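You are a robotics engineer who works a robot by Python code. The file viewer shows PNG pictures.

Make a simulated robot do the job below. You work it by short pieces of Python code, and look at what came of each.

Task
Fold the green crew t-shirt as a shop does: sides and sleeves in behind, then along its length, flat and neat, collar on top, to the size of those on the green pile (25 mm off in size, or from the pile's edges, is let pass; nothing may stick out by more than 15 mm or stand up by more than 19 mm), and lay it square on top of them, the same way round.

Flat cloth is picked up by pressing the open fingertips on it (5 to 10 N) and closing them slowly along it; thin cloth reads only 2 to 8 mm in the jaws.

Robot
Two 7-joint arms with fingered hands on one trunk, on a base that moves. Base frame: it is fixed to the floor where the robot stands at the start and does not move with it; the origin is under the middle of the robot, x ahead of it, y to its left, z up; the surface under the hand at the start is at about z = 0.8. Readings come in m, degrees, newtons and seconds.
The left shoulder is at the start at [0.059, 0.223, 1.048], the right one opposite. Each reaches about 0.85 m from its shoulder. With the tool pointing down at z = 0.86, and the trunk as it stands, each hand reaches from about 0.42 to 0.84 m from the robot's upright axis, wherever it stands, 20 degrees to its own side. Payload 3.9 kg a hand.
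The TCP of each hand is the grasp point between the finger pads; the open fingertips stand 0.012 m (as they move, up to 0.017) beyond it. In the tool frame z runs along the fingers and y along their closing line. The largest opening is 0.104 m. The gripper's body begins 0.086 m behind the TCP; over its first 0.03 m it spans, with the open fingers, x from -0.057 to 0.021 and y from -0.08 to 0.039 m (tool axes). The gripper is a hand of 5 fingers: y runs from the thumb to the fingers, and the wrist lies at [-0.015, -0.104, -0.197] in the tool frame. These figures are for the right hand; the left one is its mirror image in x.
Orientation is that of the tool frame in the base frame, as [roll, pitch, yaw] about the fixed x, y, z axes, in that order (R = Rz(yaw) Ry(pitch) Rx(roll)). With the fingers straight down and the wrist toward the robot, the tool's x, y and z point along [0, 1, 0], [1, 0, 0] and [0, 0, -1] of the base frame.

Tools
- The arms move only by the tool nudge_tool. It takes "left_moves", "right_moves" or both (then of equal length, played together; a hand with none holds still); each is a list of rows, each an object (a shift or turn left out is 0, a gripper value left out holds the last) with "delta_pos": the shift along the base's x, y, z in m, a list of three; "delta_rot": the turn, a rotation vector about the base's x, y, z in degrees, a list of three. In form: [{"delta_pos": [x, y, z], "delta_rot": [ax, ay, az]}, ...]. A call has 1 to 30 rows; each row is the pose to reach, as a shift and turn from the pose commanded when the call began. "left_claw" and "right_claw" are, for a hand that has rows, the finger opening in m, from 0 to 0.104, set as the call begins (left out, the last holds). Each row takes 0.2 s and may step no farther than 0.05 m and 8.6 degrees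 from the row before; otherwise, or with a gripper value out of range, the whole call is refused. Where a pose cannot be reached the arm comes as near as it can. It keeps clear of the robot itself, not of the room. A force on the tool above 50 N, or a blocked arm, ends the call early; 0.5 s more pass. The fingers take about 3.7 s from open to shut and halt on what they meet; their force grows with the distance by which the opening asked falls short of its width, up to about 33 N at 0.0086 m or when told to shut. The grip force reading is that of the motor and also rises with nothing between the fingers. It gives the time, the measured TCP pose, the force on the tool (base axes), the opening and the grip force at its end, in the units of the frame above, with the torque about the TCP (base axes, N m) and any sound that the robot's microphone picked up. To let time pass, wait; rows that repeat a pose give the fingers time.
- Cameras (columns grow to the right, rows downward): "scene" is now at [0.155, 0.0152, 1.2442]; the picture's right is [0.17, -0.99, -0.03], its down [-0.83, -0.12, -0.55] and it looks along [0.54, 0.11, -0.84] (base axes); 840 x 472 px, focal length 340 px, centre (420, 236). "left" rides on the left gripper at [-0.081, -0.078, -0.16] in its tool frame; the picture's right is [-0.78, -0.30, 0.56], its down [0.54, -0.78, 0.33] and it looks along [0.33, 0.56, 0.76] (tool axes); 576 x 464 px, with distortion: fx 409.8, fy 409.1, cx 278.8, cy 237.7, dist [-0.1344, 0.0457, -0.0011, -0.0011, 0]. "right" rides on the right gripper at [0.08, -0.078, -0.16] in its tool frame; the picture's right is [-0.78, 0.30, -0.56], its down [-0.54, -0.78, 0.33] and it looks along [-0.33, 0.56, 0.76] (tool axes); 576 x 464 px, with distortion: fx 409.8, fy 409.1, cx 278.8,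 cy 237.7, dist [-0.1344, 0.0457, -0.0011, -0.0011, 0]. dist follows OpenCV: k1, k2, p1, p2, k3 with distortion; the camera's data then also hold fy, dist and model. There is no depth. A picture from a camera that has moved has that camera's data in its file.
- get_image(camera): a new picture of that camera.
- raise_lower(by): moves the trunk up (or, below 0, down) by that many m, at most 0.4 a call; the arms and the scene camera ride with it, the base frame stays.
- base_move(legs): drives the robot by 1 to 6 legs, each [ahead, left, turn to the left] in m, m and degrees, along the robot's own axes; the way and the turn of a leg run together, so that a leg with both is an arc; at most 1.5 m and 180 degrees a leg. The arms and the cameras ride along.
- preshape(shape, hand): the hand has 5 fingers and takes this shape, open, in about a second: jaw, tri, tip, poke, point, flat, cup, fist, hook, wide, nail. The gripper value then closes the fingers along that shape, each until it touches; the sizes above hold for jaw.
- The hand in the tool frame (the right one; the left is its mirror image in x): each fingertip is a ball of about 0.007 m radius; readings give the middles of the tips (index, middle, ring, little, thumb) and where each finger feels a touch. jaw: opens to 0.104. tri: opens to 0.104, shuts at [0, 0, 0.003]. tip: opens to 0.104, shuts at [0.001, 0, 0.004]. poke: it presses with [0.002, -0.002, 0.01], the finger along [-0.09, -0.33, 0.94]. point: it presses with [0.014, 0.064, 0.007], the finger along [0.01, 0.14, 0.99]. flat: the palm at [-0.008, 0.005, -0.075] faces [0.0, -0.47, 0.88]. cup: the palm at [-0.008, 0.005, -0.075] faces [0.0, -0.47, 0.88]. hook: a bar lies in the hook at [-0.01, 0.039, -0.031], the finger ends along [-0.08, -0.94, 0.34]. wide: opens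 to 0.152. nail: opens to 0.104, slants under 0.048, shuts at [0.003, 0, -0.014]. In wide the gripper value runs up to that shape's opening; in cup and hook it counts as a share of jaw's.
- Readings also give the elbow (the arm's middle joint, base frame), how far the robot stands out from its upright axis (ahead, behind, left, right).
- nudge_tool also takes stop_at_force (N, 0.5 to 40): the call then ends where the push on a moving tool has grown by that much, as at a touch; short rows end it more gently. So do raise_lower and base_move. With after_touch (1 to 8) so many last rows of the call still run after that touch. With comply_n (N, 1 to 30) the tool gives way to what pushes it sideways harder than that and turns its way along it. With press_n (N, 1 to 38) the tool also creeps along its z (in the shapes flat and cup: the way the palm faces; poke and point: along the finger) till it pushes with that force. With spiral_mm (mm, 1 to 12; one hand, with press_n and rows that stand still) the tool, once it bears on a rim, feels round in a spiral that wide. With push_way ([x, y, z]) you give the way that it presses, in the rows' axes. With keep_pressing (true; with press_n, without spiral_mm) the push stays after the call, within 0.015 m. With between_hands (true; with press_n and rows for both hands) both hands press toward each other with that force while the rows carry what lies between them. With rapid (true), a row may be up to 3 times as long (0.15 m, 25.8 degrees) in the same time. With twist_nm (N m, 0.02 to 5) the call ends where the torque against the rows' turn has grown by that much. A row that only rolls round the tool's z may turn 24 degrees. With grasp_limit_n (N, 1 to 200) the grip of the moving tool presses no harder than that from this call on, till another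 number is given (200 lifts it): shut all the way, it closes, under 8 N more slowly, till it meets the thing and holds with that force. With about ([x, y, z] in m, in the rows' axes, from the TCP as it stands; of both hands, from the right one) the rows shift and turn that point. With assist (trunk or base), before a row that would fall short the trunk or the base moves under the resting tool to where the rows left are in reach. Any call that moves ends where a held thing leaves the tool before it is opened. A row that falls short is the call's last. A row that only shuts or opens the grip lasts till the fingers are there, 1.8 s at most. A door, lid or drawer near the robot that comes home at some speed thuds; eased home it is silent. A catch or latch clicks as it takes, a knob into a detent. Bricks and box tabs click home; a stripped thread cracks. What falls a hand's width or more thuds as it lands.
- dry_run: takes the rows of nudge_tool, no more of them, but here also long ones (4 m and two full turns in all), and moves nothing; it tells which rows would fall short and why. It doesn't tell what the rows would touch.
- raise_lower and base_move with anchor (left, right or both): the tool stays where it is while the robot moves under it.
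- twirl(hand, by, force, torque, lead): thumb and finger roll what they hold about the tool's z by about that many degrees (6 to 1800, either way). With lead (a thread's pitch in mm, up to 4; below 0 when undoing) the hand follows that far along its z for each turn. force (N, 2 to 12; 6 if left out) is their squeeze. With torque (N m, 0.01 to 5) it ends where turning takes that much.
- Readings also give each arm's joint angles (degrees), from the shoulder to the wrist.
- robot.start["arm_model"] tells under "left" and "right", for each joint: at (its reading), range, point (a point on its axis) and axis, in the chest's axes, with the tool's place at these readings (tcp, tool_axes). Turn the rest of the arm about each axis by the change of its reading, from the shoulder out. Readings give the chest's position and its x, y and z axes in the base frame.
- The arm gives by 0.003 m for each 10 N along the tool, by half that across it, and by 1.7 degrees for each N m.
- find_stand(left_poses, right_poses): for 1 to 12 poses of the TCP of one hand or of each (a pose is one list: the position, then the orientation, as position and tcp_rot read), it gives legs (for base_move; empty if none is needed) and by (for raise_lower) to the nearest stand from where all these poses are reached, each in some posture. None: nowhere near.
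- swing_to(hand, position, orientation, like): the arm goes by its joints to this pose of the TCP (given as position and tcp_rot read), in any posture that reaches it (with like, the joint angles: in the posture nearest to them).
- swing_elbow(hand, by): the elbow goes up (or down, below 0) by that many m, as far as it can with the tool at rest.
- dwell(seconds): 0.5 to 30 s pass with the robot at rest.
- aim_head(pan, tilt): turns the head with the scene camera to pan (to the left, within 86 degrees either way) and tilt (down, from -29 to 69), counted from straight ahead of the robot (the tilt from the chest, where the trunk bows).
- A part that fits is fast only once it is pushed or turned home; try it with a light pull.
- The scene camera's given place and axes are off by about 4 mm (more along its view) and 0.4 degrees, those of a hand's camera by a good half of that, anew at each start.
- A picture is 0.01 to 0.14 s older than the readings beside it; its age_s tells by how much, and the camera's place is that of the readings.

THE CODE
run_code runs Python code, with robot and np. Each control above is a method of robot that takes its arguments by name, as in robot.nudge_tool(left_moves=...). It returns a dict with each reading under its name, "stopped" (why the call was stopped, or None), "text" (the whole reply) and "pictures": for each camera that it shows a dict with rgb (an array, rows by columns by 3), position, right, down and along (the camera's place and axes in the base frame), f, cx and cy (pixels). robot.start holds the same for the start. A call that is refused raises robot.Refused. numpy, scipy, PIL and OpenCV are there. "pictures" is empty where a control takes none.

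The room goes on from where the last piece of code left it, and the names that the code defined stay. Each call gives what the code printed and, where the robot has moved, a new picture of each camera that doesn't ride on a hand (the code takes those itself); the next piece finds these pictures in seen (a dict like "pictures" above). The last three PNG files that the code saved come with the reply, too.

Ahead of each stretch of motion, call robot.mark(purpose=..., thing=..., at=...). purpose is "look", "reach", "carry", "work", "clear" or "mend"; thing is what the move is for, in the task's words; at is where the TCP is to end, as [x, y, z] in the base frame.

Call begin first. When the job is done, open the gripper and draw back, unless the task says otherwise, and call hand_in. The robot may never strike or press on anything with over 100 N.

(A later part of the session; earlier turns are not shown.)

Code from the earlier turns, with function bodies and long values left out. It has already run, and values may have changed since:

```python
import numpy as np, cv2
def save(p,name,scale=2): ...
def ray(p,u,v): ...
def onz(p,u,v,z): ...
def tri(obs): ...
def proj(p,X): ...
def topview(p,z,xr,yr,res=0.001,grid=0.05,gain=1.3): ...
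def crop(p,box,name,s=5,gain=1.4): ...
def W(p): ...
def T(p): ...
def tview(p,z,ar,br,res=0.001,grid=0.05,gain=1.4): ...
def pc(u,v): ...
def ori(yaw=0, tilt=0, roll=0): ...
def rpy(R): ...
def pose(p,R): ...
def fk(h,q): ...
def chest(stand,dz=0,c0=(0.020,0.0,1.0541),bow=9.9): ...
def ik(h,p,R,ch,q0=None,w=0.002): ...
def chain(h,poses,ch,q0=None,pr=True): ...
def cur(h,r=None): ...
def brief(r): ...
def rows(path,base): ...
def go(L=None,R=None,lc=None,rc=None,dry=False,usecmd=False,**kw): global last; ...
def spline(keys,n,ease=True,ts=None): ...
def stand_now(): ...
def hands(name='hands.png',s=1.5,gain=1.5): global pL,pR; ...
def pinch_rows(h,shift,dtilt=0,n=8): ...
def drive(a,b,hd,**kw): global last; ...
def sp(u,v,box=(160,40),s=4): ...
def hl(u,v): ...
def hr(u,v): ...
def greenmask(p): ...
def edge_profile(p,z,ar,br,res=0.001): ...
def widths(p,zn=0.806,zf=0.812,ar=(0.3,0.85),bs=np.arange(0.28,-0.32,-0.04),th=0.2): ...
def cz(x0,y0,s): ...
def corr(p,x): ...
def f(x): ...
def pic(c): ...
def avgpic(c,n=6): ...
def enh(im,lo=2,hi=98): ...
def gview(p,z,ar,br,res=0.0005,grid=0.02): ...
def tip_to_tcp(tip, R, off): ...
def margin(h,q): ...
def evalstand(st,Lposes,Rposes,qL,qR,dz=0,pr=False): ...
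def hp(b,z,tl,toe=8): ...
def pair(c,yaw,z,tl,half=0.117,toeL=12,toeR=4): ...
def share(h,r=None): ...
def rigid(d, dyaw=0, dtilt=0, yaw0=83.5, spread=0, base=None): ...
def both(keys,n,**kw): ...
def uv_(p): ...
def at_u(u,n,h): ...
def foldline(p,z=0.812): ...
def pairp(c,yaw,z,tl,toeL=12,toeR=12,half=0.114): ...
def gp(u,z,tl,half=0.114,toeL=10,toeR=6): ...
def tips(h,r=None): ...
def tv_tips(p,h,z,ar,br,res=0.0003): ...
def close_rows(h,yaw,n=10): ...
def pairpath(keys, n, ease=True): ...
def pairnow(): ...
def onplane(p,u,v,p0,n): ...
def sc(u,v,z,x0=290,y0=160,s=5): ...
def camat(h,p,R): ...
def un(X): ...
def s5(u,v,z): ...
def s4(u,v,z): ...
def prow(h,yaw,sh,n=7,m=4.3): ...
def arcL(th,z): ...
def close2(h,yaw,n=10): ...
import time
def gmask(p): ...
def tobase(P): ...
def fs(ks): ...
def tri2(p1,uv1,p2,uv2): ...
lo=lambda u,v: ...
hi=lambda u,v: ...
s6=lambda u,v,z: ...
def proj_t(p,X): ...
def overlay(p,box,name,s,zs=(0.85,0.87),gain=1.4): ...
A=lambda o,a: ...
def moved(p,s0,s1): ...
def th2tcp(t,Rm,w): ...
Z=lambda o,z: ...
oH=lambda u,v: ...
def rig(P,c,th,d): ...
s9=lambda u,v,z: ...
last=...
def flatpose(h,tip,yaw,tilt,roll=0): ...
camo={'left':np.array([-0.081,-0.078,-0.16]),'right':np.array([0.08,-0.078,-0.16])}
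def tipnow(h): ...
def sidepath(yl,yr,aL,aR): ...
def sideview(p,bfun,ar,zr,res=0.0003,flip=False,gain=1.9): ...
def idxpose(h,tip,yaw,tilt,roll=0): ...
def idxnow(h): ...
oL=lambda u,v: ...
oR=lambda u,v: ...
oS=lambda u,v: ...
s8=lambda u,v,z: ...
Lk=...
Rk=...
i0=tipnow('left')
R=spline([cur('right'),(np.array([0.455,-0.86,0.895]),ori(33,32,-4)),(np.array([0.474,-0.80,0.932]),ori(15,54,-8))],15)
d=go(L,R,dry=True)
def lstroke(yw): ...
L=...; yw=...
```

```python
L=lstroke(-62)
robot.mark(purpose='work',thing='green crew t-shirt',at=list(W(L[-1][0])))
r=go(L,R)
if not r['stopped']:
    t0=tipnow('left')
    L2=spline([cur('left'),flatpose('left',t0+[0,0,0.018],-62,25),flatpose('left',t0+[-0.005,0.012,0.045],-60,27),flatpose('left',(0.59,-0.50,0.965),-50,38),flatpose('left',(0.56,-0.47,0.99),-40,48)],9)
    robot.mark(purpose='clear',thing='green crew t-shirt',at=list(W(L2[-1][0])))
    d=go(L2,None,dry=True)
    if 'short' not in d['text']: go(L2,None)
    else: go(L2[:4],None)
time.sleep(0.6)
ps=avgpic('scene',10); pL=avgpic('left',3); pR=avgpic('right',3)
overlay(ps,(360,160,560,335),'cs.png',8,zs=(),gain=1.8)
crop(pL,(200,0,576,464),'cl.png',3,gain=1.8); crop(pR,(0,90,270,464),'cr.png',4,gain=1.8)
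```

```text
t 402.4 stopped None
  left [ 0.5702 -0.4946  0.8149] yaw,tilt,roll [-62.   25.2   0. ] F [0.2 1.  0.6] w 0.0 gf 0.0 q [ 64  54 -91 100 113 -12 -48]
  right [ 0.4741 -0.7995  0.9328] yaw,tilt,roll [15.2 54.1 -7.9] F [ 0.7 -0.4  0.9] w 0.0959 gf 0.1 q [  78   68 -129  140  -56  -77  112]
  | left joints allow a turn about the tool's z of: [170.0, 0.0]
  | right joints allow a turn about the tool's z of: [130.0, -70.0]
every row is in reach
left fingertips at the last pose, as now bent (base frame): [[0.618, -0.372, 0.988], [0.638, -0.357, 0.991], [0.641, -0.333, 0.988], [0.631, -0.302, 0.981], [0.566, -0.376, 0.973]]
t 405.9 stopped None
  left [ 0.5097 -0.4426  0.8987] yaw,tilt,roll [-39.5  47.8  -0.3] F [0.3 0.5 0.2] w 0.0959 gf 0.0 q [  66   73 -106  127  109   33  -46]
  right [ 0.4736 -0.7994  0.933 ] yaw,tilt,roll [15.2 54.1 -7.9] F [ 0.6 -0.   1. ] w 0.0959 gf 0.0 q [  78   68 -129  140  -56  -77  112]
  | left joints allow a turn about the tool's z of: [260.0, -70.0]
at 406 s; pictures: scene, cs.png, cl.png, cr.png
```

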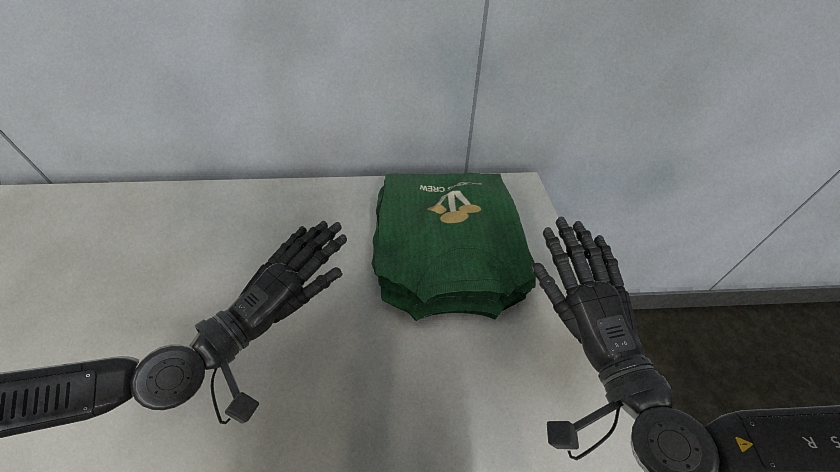

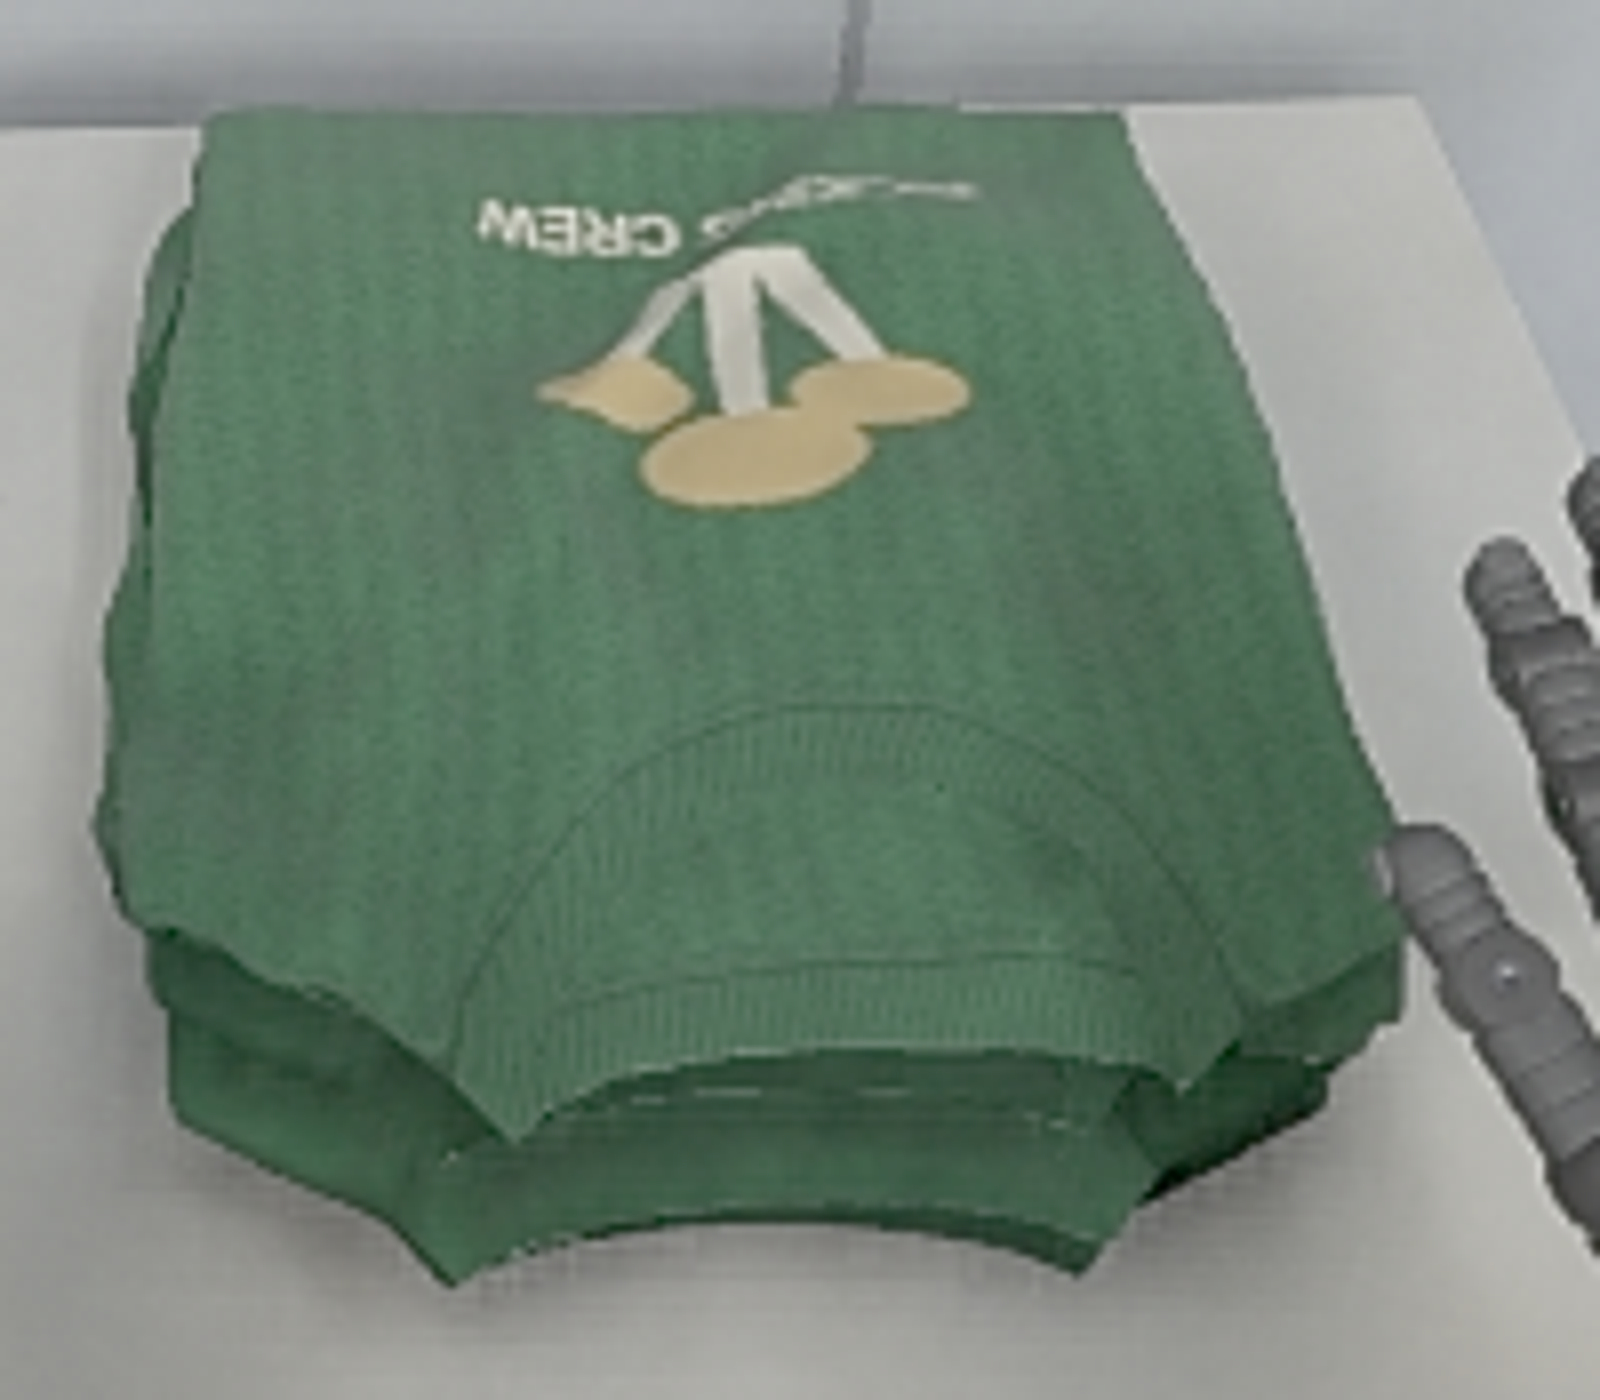

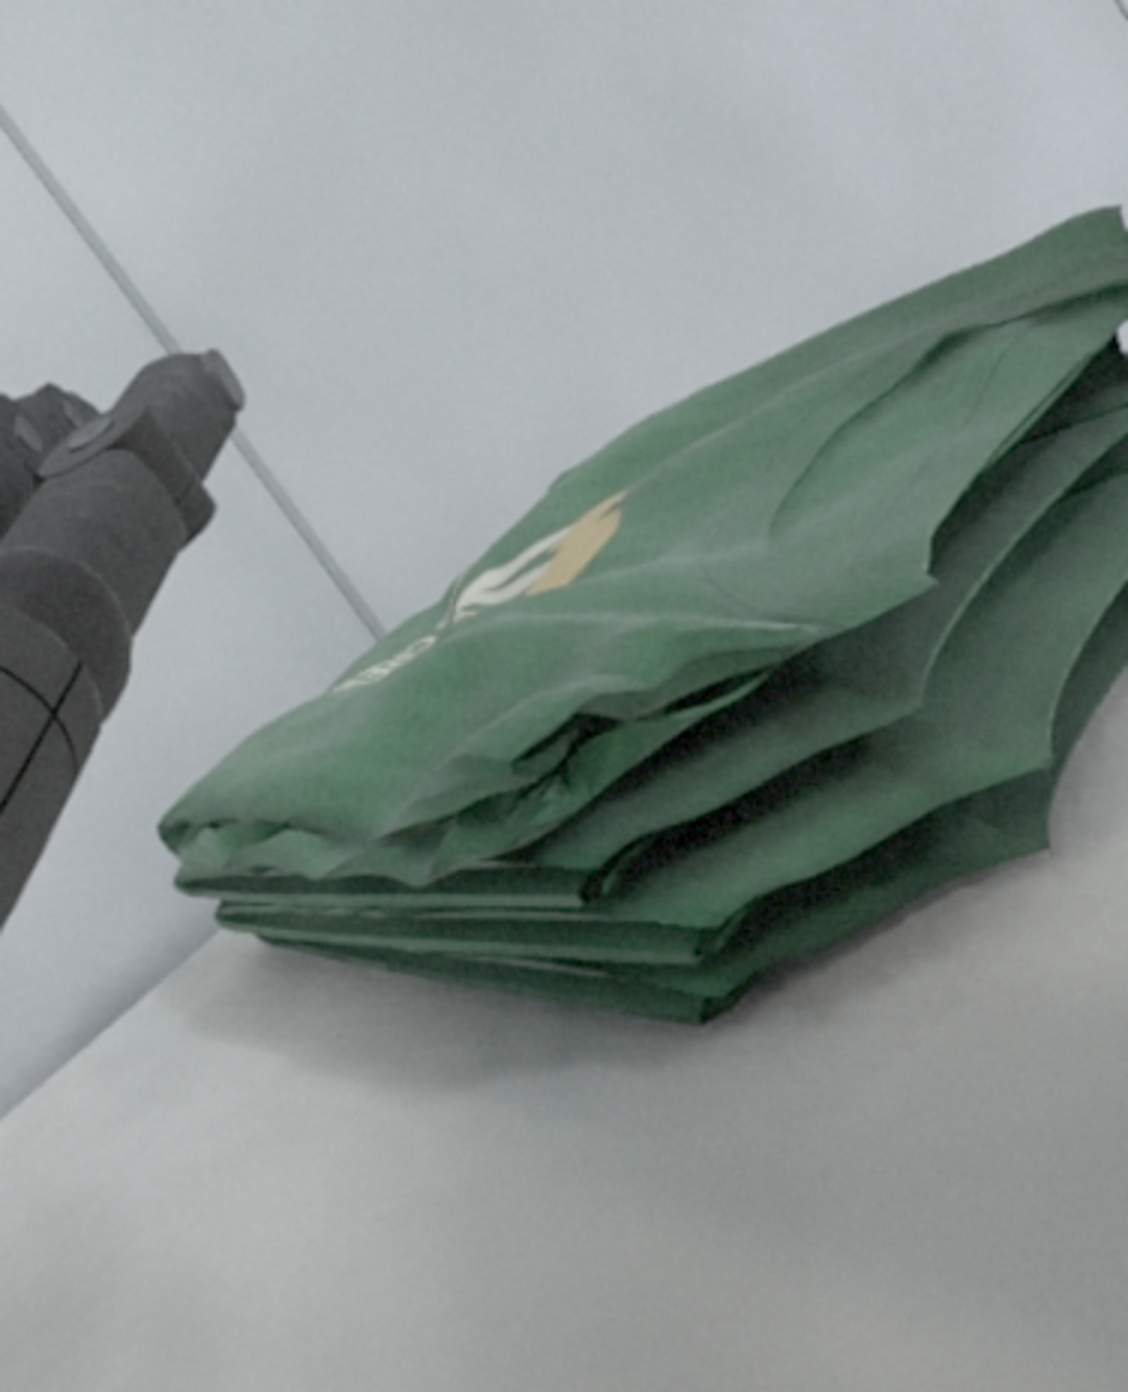

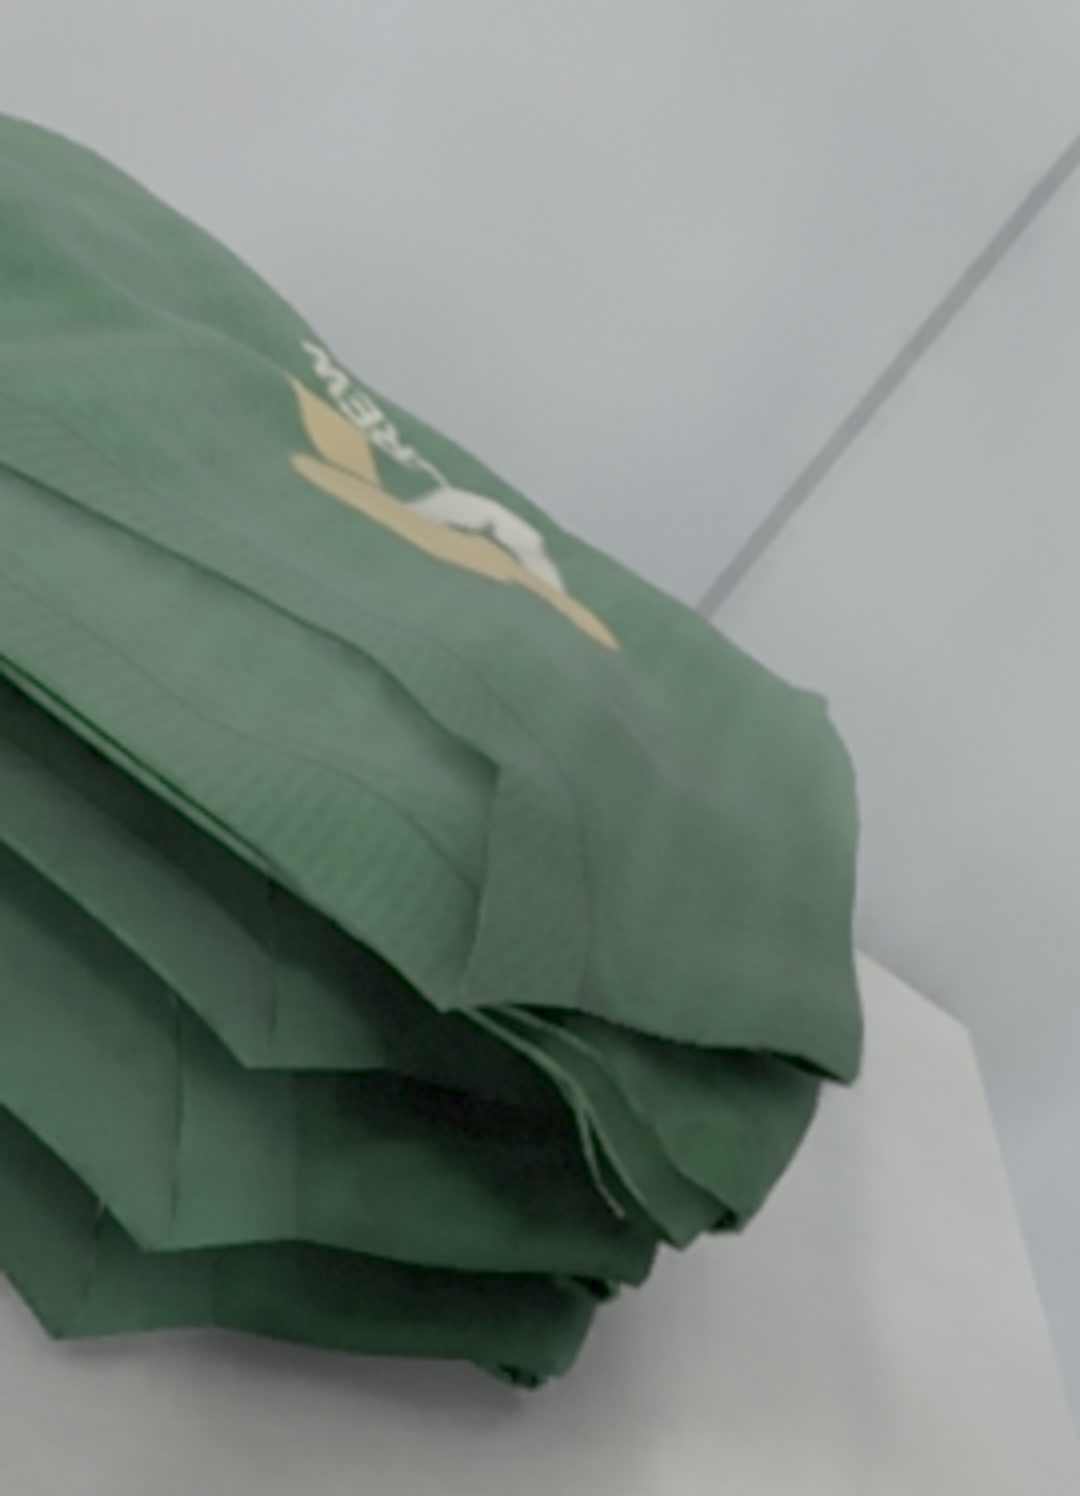

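```python
oL=lambda u,v:(pL,200+u/3-0.33,v/3-0.33); oR=lambda u,v:(pR,u/4-0.375,90+v/4-0.375); oS=lambda u,v:(ps,360+u/8-0.44,160+v/8-0.44)
print(T(pL['position']),T(pR['position']))
F=dict(CL=[oS(520,1145),oL(933,580)],CR=[oS(1183,1097),oR(445,1008)],shR=[oL(1120,207),oR(852,1083)],hem1=[oS(1400,1020),oR(740,1230)],hem2=[oS(1365,1045),oR(685,1248)],
 VtipR=[oS(795,247),oR(537,540)],Vmid=[oS(712,258),oL(455,615),oR(445,487)],blobR=[oS(972,392),oL(628,490),oR(618,648)],blobL=[oS(537,392),oR(287,372)],W=[oS(480,232),oR(304,345)],FR=[oS(1115,115),oL(562,474),oR(826,700)],hemLobe=[oS(105,650),oL(420,885)],shL=[oS(160,930),oL(575,715)])
for k,o in F.items():
    X,res=tri(o); print(k,T(X).round(4),np.round(res,4))
print('top pile CL',Z(oL(920,705),0.8385),'CR',Z(oR(250,1067),0.8376),'SL',Z(oL(590,872),0.852))
print('mid CL',Z(oL(1050,765),0.8185),'CR',Z(oR(148,1250),0.8176),'low CL',Z(oL(1050,848),0.80),'CR',Z(oR(55,1338),0.80))
for a in (0.70,0.75,0.80):
    print(a,'R',[A(oR(u,v),a)[1:].tolist() for u,v in ((0,115),(90,152),(230,252),(350,372),(470,455),(560,528),(700,615),(800,688),(826,700))])
B=lambda o,b: onplane(*o,[0,b,0],np.array([0,1.,0])).round(4)
for b in (-0.54,-0.57): print(b,'L',[B(oL(u,v),b)[[0,2]].tolist() for u,v in ((160,822),(250,738),(330,693),(400,650),(480,620),(560,615),(660,622))])
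for b in (-0.74,-0.79): print(b,'L',[B(oL(u,v),b)[[0,2]].tolist() for u,v in ((470,565),(562,474),(640,420),(750,360),(900,295),(1020,242),(1120,207))])
s8=lambda u,v,z: T(onz(*oS(u,v),z)).round(3)
print('left low',[s8(u,v,0.864)[:2].tolist() for u,v in ((190,210),(148,270),(128,400),(135,520),(105,640),(95,820),(120,910))])
print('left top',[s8(u,v,0.882)[:2].tolist() for u,v in ((203,118),(185,280),(152,450),(148,620),(120,780),(118,880))])
print('right top',[s8(u,v,0.882)[:2].tolist() for u,v in ((1125,115),(1200,280),(1270,440),(1325,650),(1375,800))])
```

```text
[ 0.327  -0.3953  0.9484] [ 0.2874 -0.7443  0.9555]
CL [ 0.5034 -0.6042  0.8586] [0.0019 0.0019]
CR [ 0.5069 -0.7493  0.8627] [0.0004 0.0004]
shR [ 0.543  -0.809   0.8762] [0.0002 0.0002]
hem1 [ 0.5351 -0.8077  0.8484] [0.0003 0.0003]
hem2 [ 0.5333 -0.8016  0.8415] [0.001 0.001]
VtipR [ 0.7791 -0.6932  0.878 ] [0.0003 0.0003]
Vmid [ 0.7764 -0.6667  0.875 ] [0.0037 0.0005 0.0034]
blobR [ 0.7185 -0.7329  0.8778] [0.0012 0.0007 0.0005]
blobL [ 0.7206 -0.621   0.8802] [0.003 0.003]
W [ 0.7857 -0.6051  0.8799] [0.0003 0.0003]
FR [ 0.8241 -0.7921  0.8872] [0.0015 0.0012 0.0004]
hemLobe [ 0.6446 -0.515   0.8504] [0.0121 0.0121]
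shL [ 0.5395 -0.5301  0.8833] [0.0032 0.0032]
top pile CL [ 0.5124 -0.589   0.8385] CR [ 0.5121 -0.7339  0.8376] SL [ 0.5446 -0.5177  0.852 ]
mid CL [ 0.493  -0.591   0.8185] CR [ 0.4957 -0.7385  0.8176] low CL [ 0.5007 -0.5875  0.8   ] CR [ 0.4958 -0.7359  0.8   ]
0.7 R [[-0.5391, 0.8906], [-0.5609, 0.8971], [-0.6014, 0.8993], [-0.6413, 0.8945], [-0.6759, 0.8967], [-0.7038, 0.8961], [-0.7436, 0.9003], [-0.7743, 0.9011], [-0.7813, 0.9027]]
0.75 R [[-0.5142, 0.8828], [-0.5387, 0.89], [-0.5841, 0.8924], [-0.6288, 0.8871], [-0.6676, 0.8895], [-0.6988, 0.8889], [-0.7435, 0.8937], [-0.7779, 0.8946], [-0.7857, 0.8963]]
0.8 R [[-0.4893, 0.8749], [-0.5165, 0.883], [-0.5667, 0.8856], [-0.6163, 0.8797], [-0.6594, 0.8824], [-0.6939, 0.8817], [-0.7434, 0.887], [-0.7815, 0.888], [-0.7902, 0.8899]]
-0.54 L [[0.8974, 0.8689], [0.7251, 0.8958], [0.6482, 0.9015], [0.5982, 0.906], [0.5594, 0.9058], [0.5333, 0.9006], [0.5083, 0.8928]]
-0.57 L [[1.0156, 0.8524], [0.8076, 0.885], [0.7147, 0.8918], [0.6544, 0.8972], [0.6076, 0.8969], [0.5761, 0.8907], [0.5458, 0.8813]]
-0.74 L [[0.8581, 0.876], [0.7572, 0.8951], [0.699, 0.8995], [0.6372, 0.8995], [0.5745, 0.895], [0.5342, 0.8924], [0.507, 0.8884]]
-0.79 L [[0.9351, 0.8655], [0.8196, 0.8874], [0.753, 0.8924], [0.6822, 0.8924], [0.6104, 0.8873], [0.5642, 0.8843], [0.5331, 0.8797]]
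left low [[0.818, -0.522], [0.791, -0.511], [0.736, -0.508], [0.69, -0.513], [0.647, -0.507], [0.59, -0.509], [0.563, -0.516]]
left top [[0.838, -0.526], [0.765, -0.524], [0.697, -0.518], [0.637, -0.52], [0.586, -0.516], [0.558, -0.518]]
right top [[0.833, -0.796], [0.757, -0.802], [0.693, -0.807], [0.619, -0.803], [0.572, -0.803]]
at 406 s; pictures: none, as the robot has not moved
```

```python
yw=-38
def scoop(a): return [(a,-0.496,0.848),(a,-0.503,0.852),(a,-0.510,0.860),(a,-0.517,0.867),(a,-0.524,0.868),(a,-0.528,0.868),(a,-0.528,0.868),(a,-0.520,0.868),(a,-0.505,0.867)]
L=spline([cur('left'),idxpose('left',(0.595,-0.47,0.915),-39,35),idxpose('left',(0.638,-0.476,0.860),yw,27),idxpose('left',(0.646,-0.487,0.848),yw,26)],7)
L+=[idxpose('left',t,yw,26) for t in scoop(0.647)]
L+=[idxpose('left',t,yw,26) for t in ((0.665,-0.488,0.862),(0.70,-0.483,0.855),(0.731,-0.487,0.850))]
L+=[idxpose('left',t,yw,26) for t in scoop(0.737)]
L+=[idxpose('left',t,yw,26) for t in ((0.737,-0.488,0.871),(0.737,-0.478,0.885))]
print(len(L))
robot.mark(purpose='work',thing='green crew t-shirt',at=list(W(L[24][0])))
d=go(L,None,dry=True)
if 'short' not in d['text']:
    r=go(L,None)
    time.sleep(0.6)
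    ps=avgpic('scene',10); pL=avgpic('left',3); pR=avgpic('right',3)
    overlay(ps,(360,160,560,335),'cs.png',8,zs=(),gain=1.8)
    crop(pL,(200,0,576,300),'cl.png',3,gain=1.8); crop(pR,(0,90,270,300),'cr.png',4,gain=1.8)
```

```text
30
every row is in reach
left fingertips at the last pose, as now bent (base frame): [[0.812, -0.332, 0.887], [0.833, -0.317, 0.886], [0.834, -0.293, 0.887], [0.822, -0.262, 0.89], [0.759, -0.337, 0.889]]
t 412.2 stopped None
  left [ 0.6842 -0.4226  0.8219] yaw,tilt,roll [-38.2  26.4  -0.1] F [-0.   0.4  0.2] w 0.0959 gf 0.0 q [  82   50 -111   88  139    6  -53]
  right [ 0.4741 -0.7997  0.9328] yaw,tilt,roll [15.2 54.1 -7.9] F [ 0.7 -0.   0.5] w 0.0959 gf 0.2 q [  78   68 -129  140  -56  -77  112]
  | left joints allow a turn about the tool's z of: [160.0, -30.0]
at 412 s; pictures: scene, cs.png, cl.png, cr.png
```

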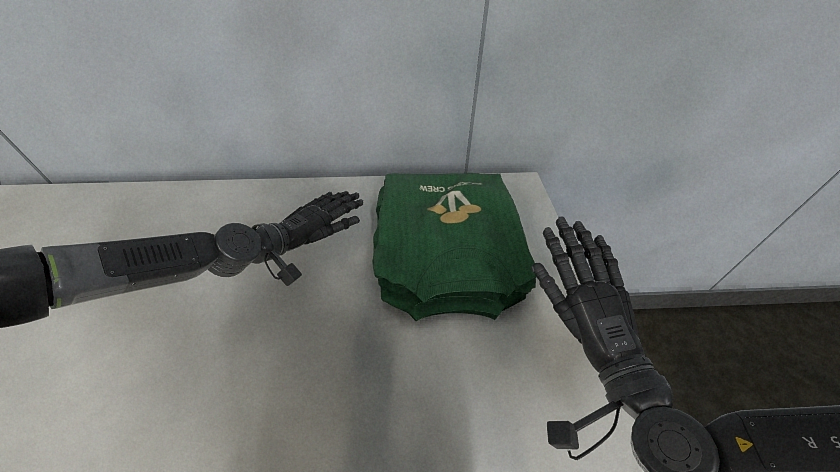

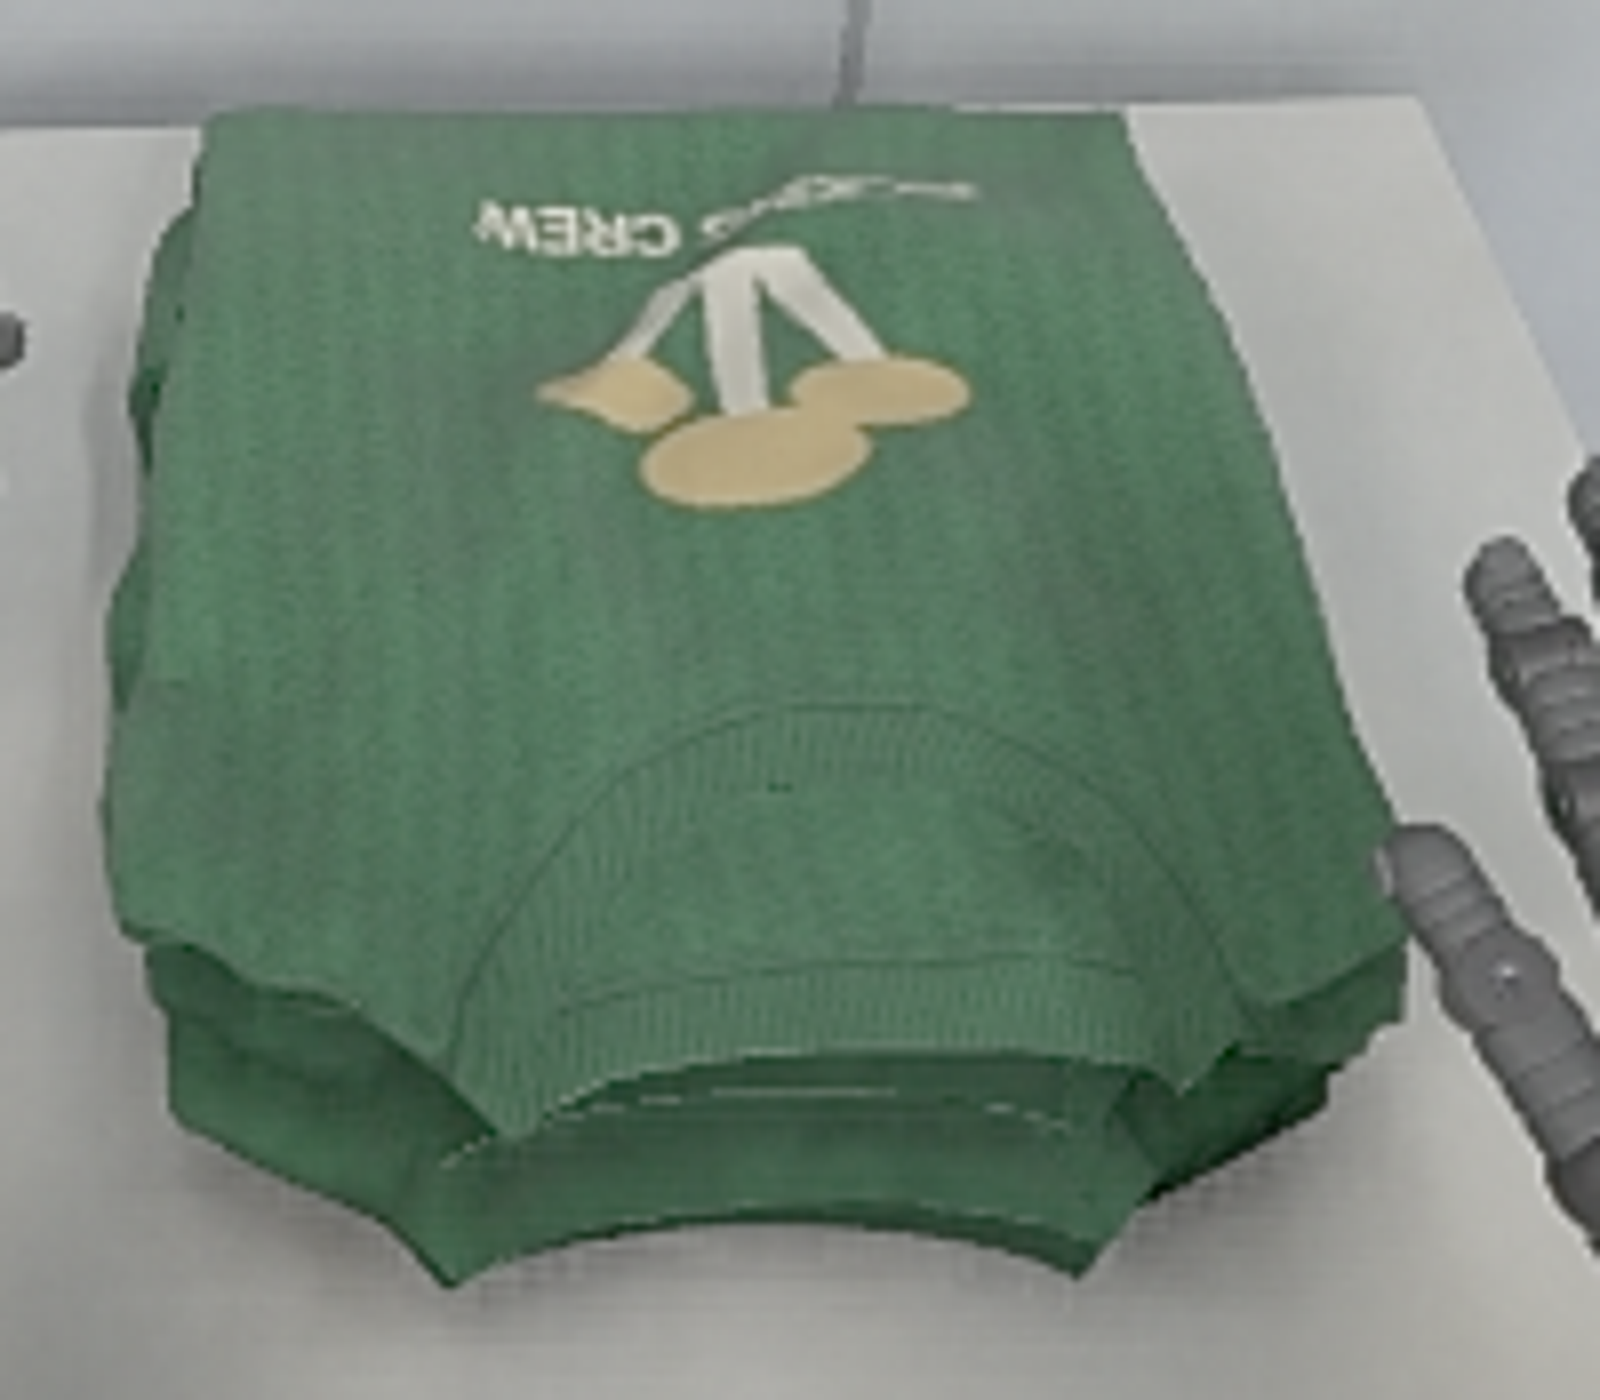

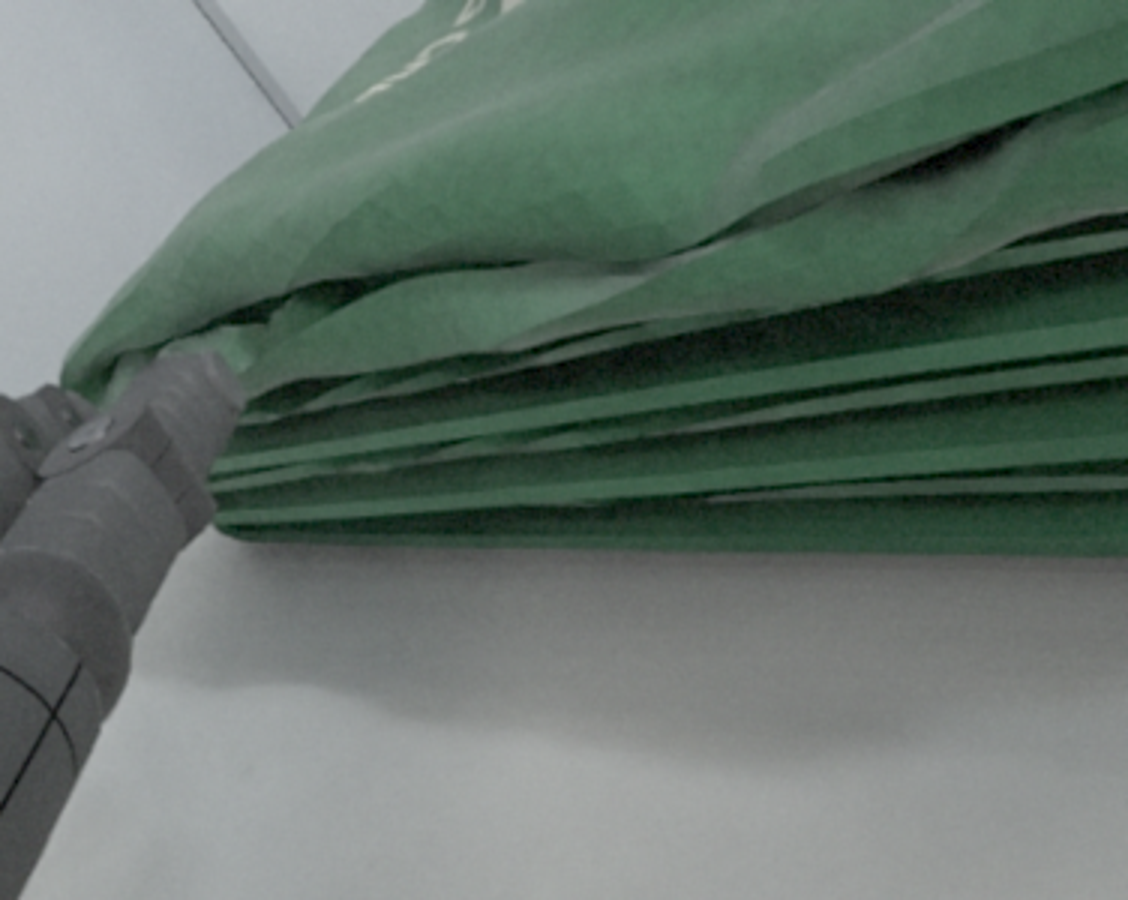

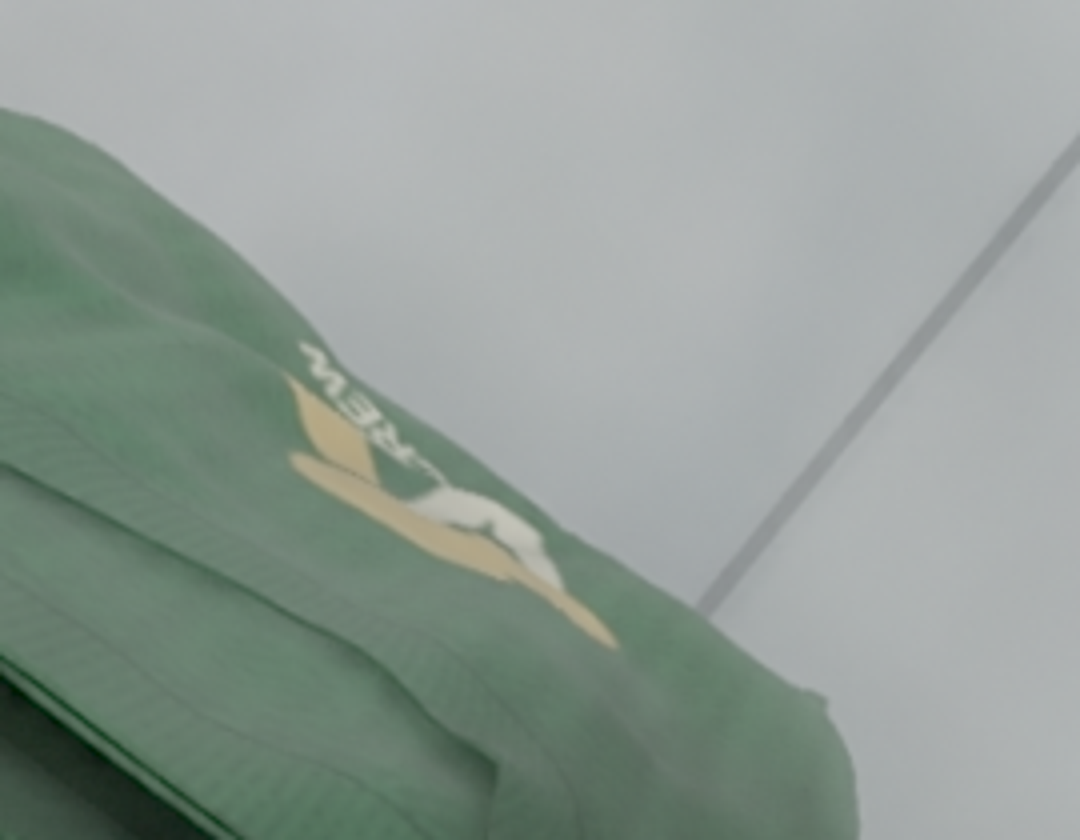

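```python
import inspect
print(cur('left')[0], cur('right')[0])
print(tips('left'))
ps=avgpic('scene',6)
overlay(ps,(360,160,560,335),'cs.png',8,zs=(),gain=1.8)
```

```text
[ 0.6842 -0.4226  0.8219] [ 0.4741 -0.7997  0.9328]
[[ 0.7353 -0.4778  0.8873]
 [ 0.7596 -0.4672  0.8863]
 [ 0.7651 -0.4443  0.8863]
 [ 0.7593 -0.4122  0.8903]
 [ 0.6826 -0.4731  0.8895]]
at 412 s; pictures: cs.png
```

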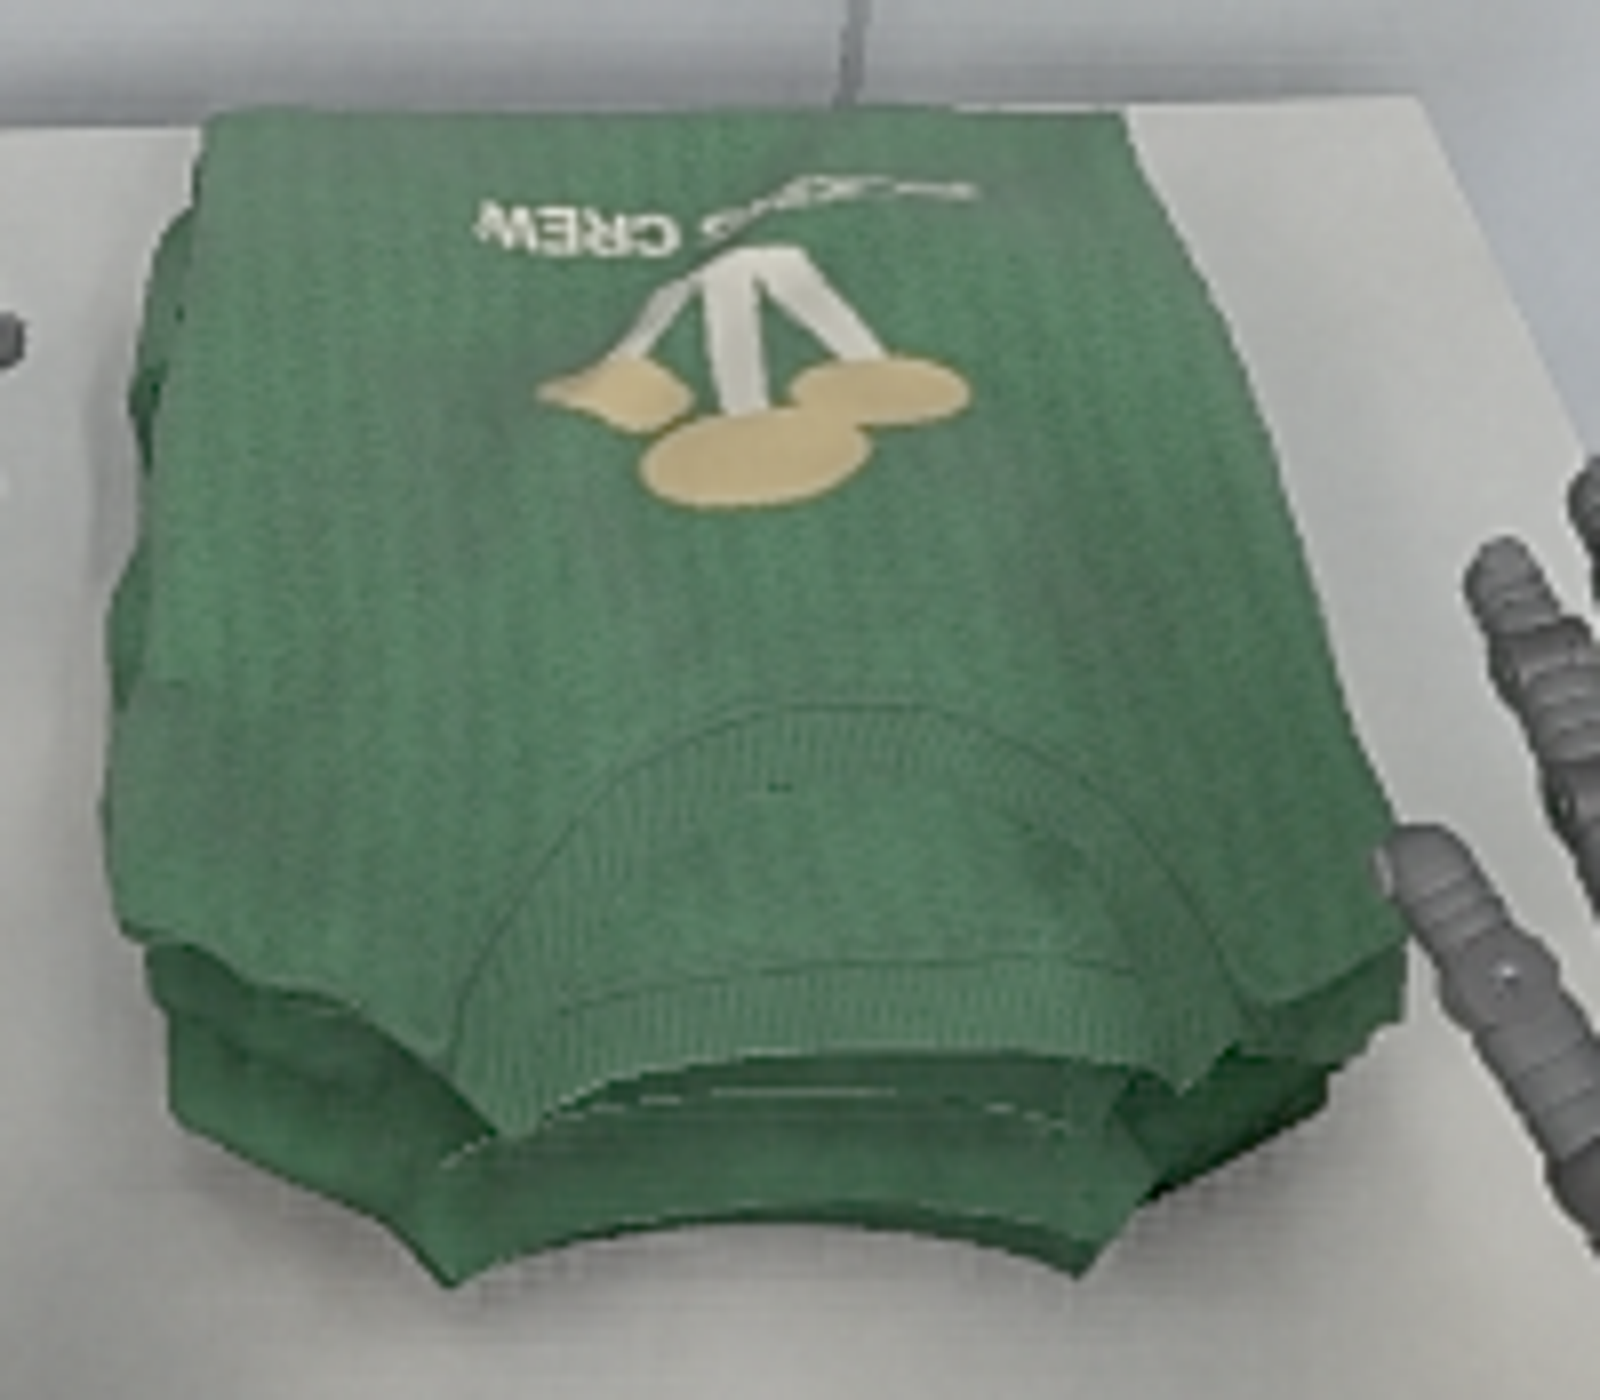

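```python
hands()
print(last.get('left_joints'), [k for k in last.keys()])
p0,R0=cur('left')
t0=tipnow('left'); print(t0)
for yaw in (-55,-50,-45):
    keys=[(p0,R0),flatpose('left',(0.765,-0.485,0.92),-42,26),flatpose('left',(0.775,-0.56,0.925),(yaw-42)/2,25),flatpose('left',(0.775,-0.595,0.91),yaw,25),flatpose('left',(0.775,-0.592,0.8755),yaw,25)]
    P=spline(keys,10)
    print(yaw); go(P,None,dry=True)
    p,Rm=P[-1]
    print(np.array([p+T(Rm@np.array(t)) for t in last['left_fingertips']]).round(3))
```

```text
None ['stopped', 'text', 'time_s', 'left_position', 'left_tcp_rot', 'left_ft_force', 'left_moment', 'left_grip_width', 'left_grip_force', 'left_shape', 'left_fingertips', 'left_joint angles', 'left_elbow', 'right_position', 'right_tcp_rot', 'right_ft_force', 'right_moment', 'right_grip_width', 'right_grip_force', 'right_shape', 'right_fingertips', 'right_joint angles', 'right_elbow', "left joints allow a turn about the tool's z of", 'trunk travel left (down, up)', 'robot x, y, heading', 'stands out', 'chest position', 'chest axes', 'head pan, tilt', 'pictures']
[ 0.7591 -0.4668  0.8858]
-55
left hand would fall short: row 6, 7, 8, 9, 10 (row 6: the arm is stretched; short by 0.008 m and 1.0 degrees; the last pose is in reach with the trunk moved by -0.15 m; with assist the robot looks for a place from which the rows are in reach)
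left fingertips at the last pose, as now bent (base frame): [[0.847, -0.434, 0.868], [0.871, -0.437, 0.876], [0.888, -0.42, 0.877], [0.901, -0.39, 0.875], [0.808, -0.403, 0.848]]
[[ 0.751 -0.584  0.868]
 [ 0.775 -0.592  0.876]
 [ 0.795 -0.58   0.877]
 [ 0.813 -0.552  0.875]
 [ 0.719 -0.548  0.848]]
-50
left hand would fall short: row 7, 8, 9, 10 (row 7: the arm is stretched; short by 0.043 m and 2.0 degrees; the last pose is in reach with the trunk moved by -0.15 m; with assist the robot looks for a place from which the rows are in reach)
left fingertips at the last pose, as now bent (base frame): [[0.847, -0.436, 0.868], [0.871, -0.437, 0.876], [0.887, -0.419, 0.877], [0.897, -0.387, 0.875], [0.805, -0.409, 0.848]]
[[ 0.75  -0.587  0.868]
 [ 0.775 -0.592  0.876]
 [ 0.794 -0.578  0.877]
 [ 0.809 -0.549  0.875]
 [ 0.715 -0.553  0.848]]
-45
left hand would fall short: row 9, 10 (row 9: the arm is stretched; short by 0.03 m and 1.0 degrees; the last pose is in reach with the trunk moved by -0.1 m; with assist the robot looks for a place from which the rows are in reach)
left fingertips at the last pose, as now bent (base frame): [[0.847, -0.438, 0.868], [0.871, -0.437, 0.876], [0.886, -0.418, 0.877], [0.893, -0.385, 0.875], [0.803, -0.415, 0.848]]
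[[ 0.75  -0.589  0.868]
 [ 0.775 -0.592  0.876]
 [ 0.792 -0.576  0.877]
 [ 0.805 -0.546  0.875]
 [ 0.712 -0.558  0.848]]
at 412 s; pictures: scene, hands.png
```

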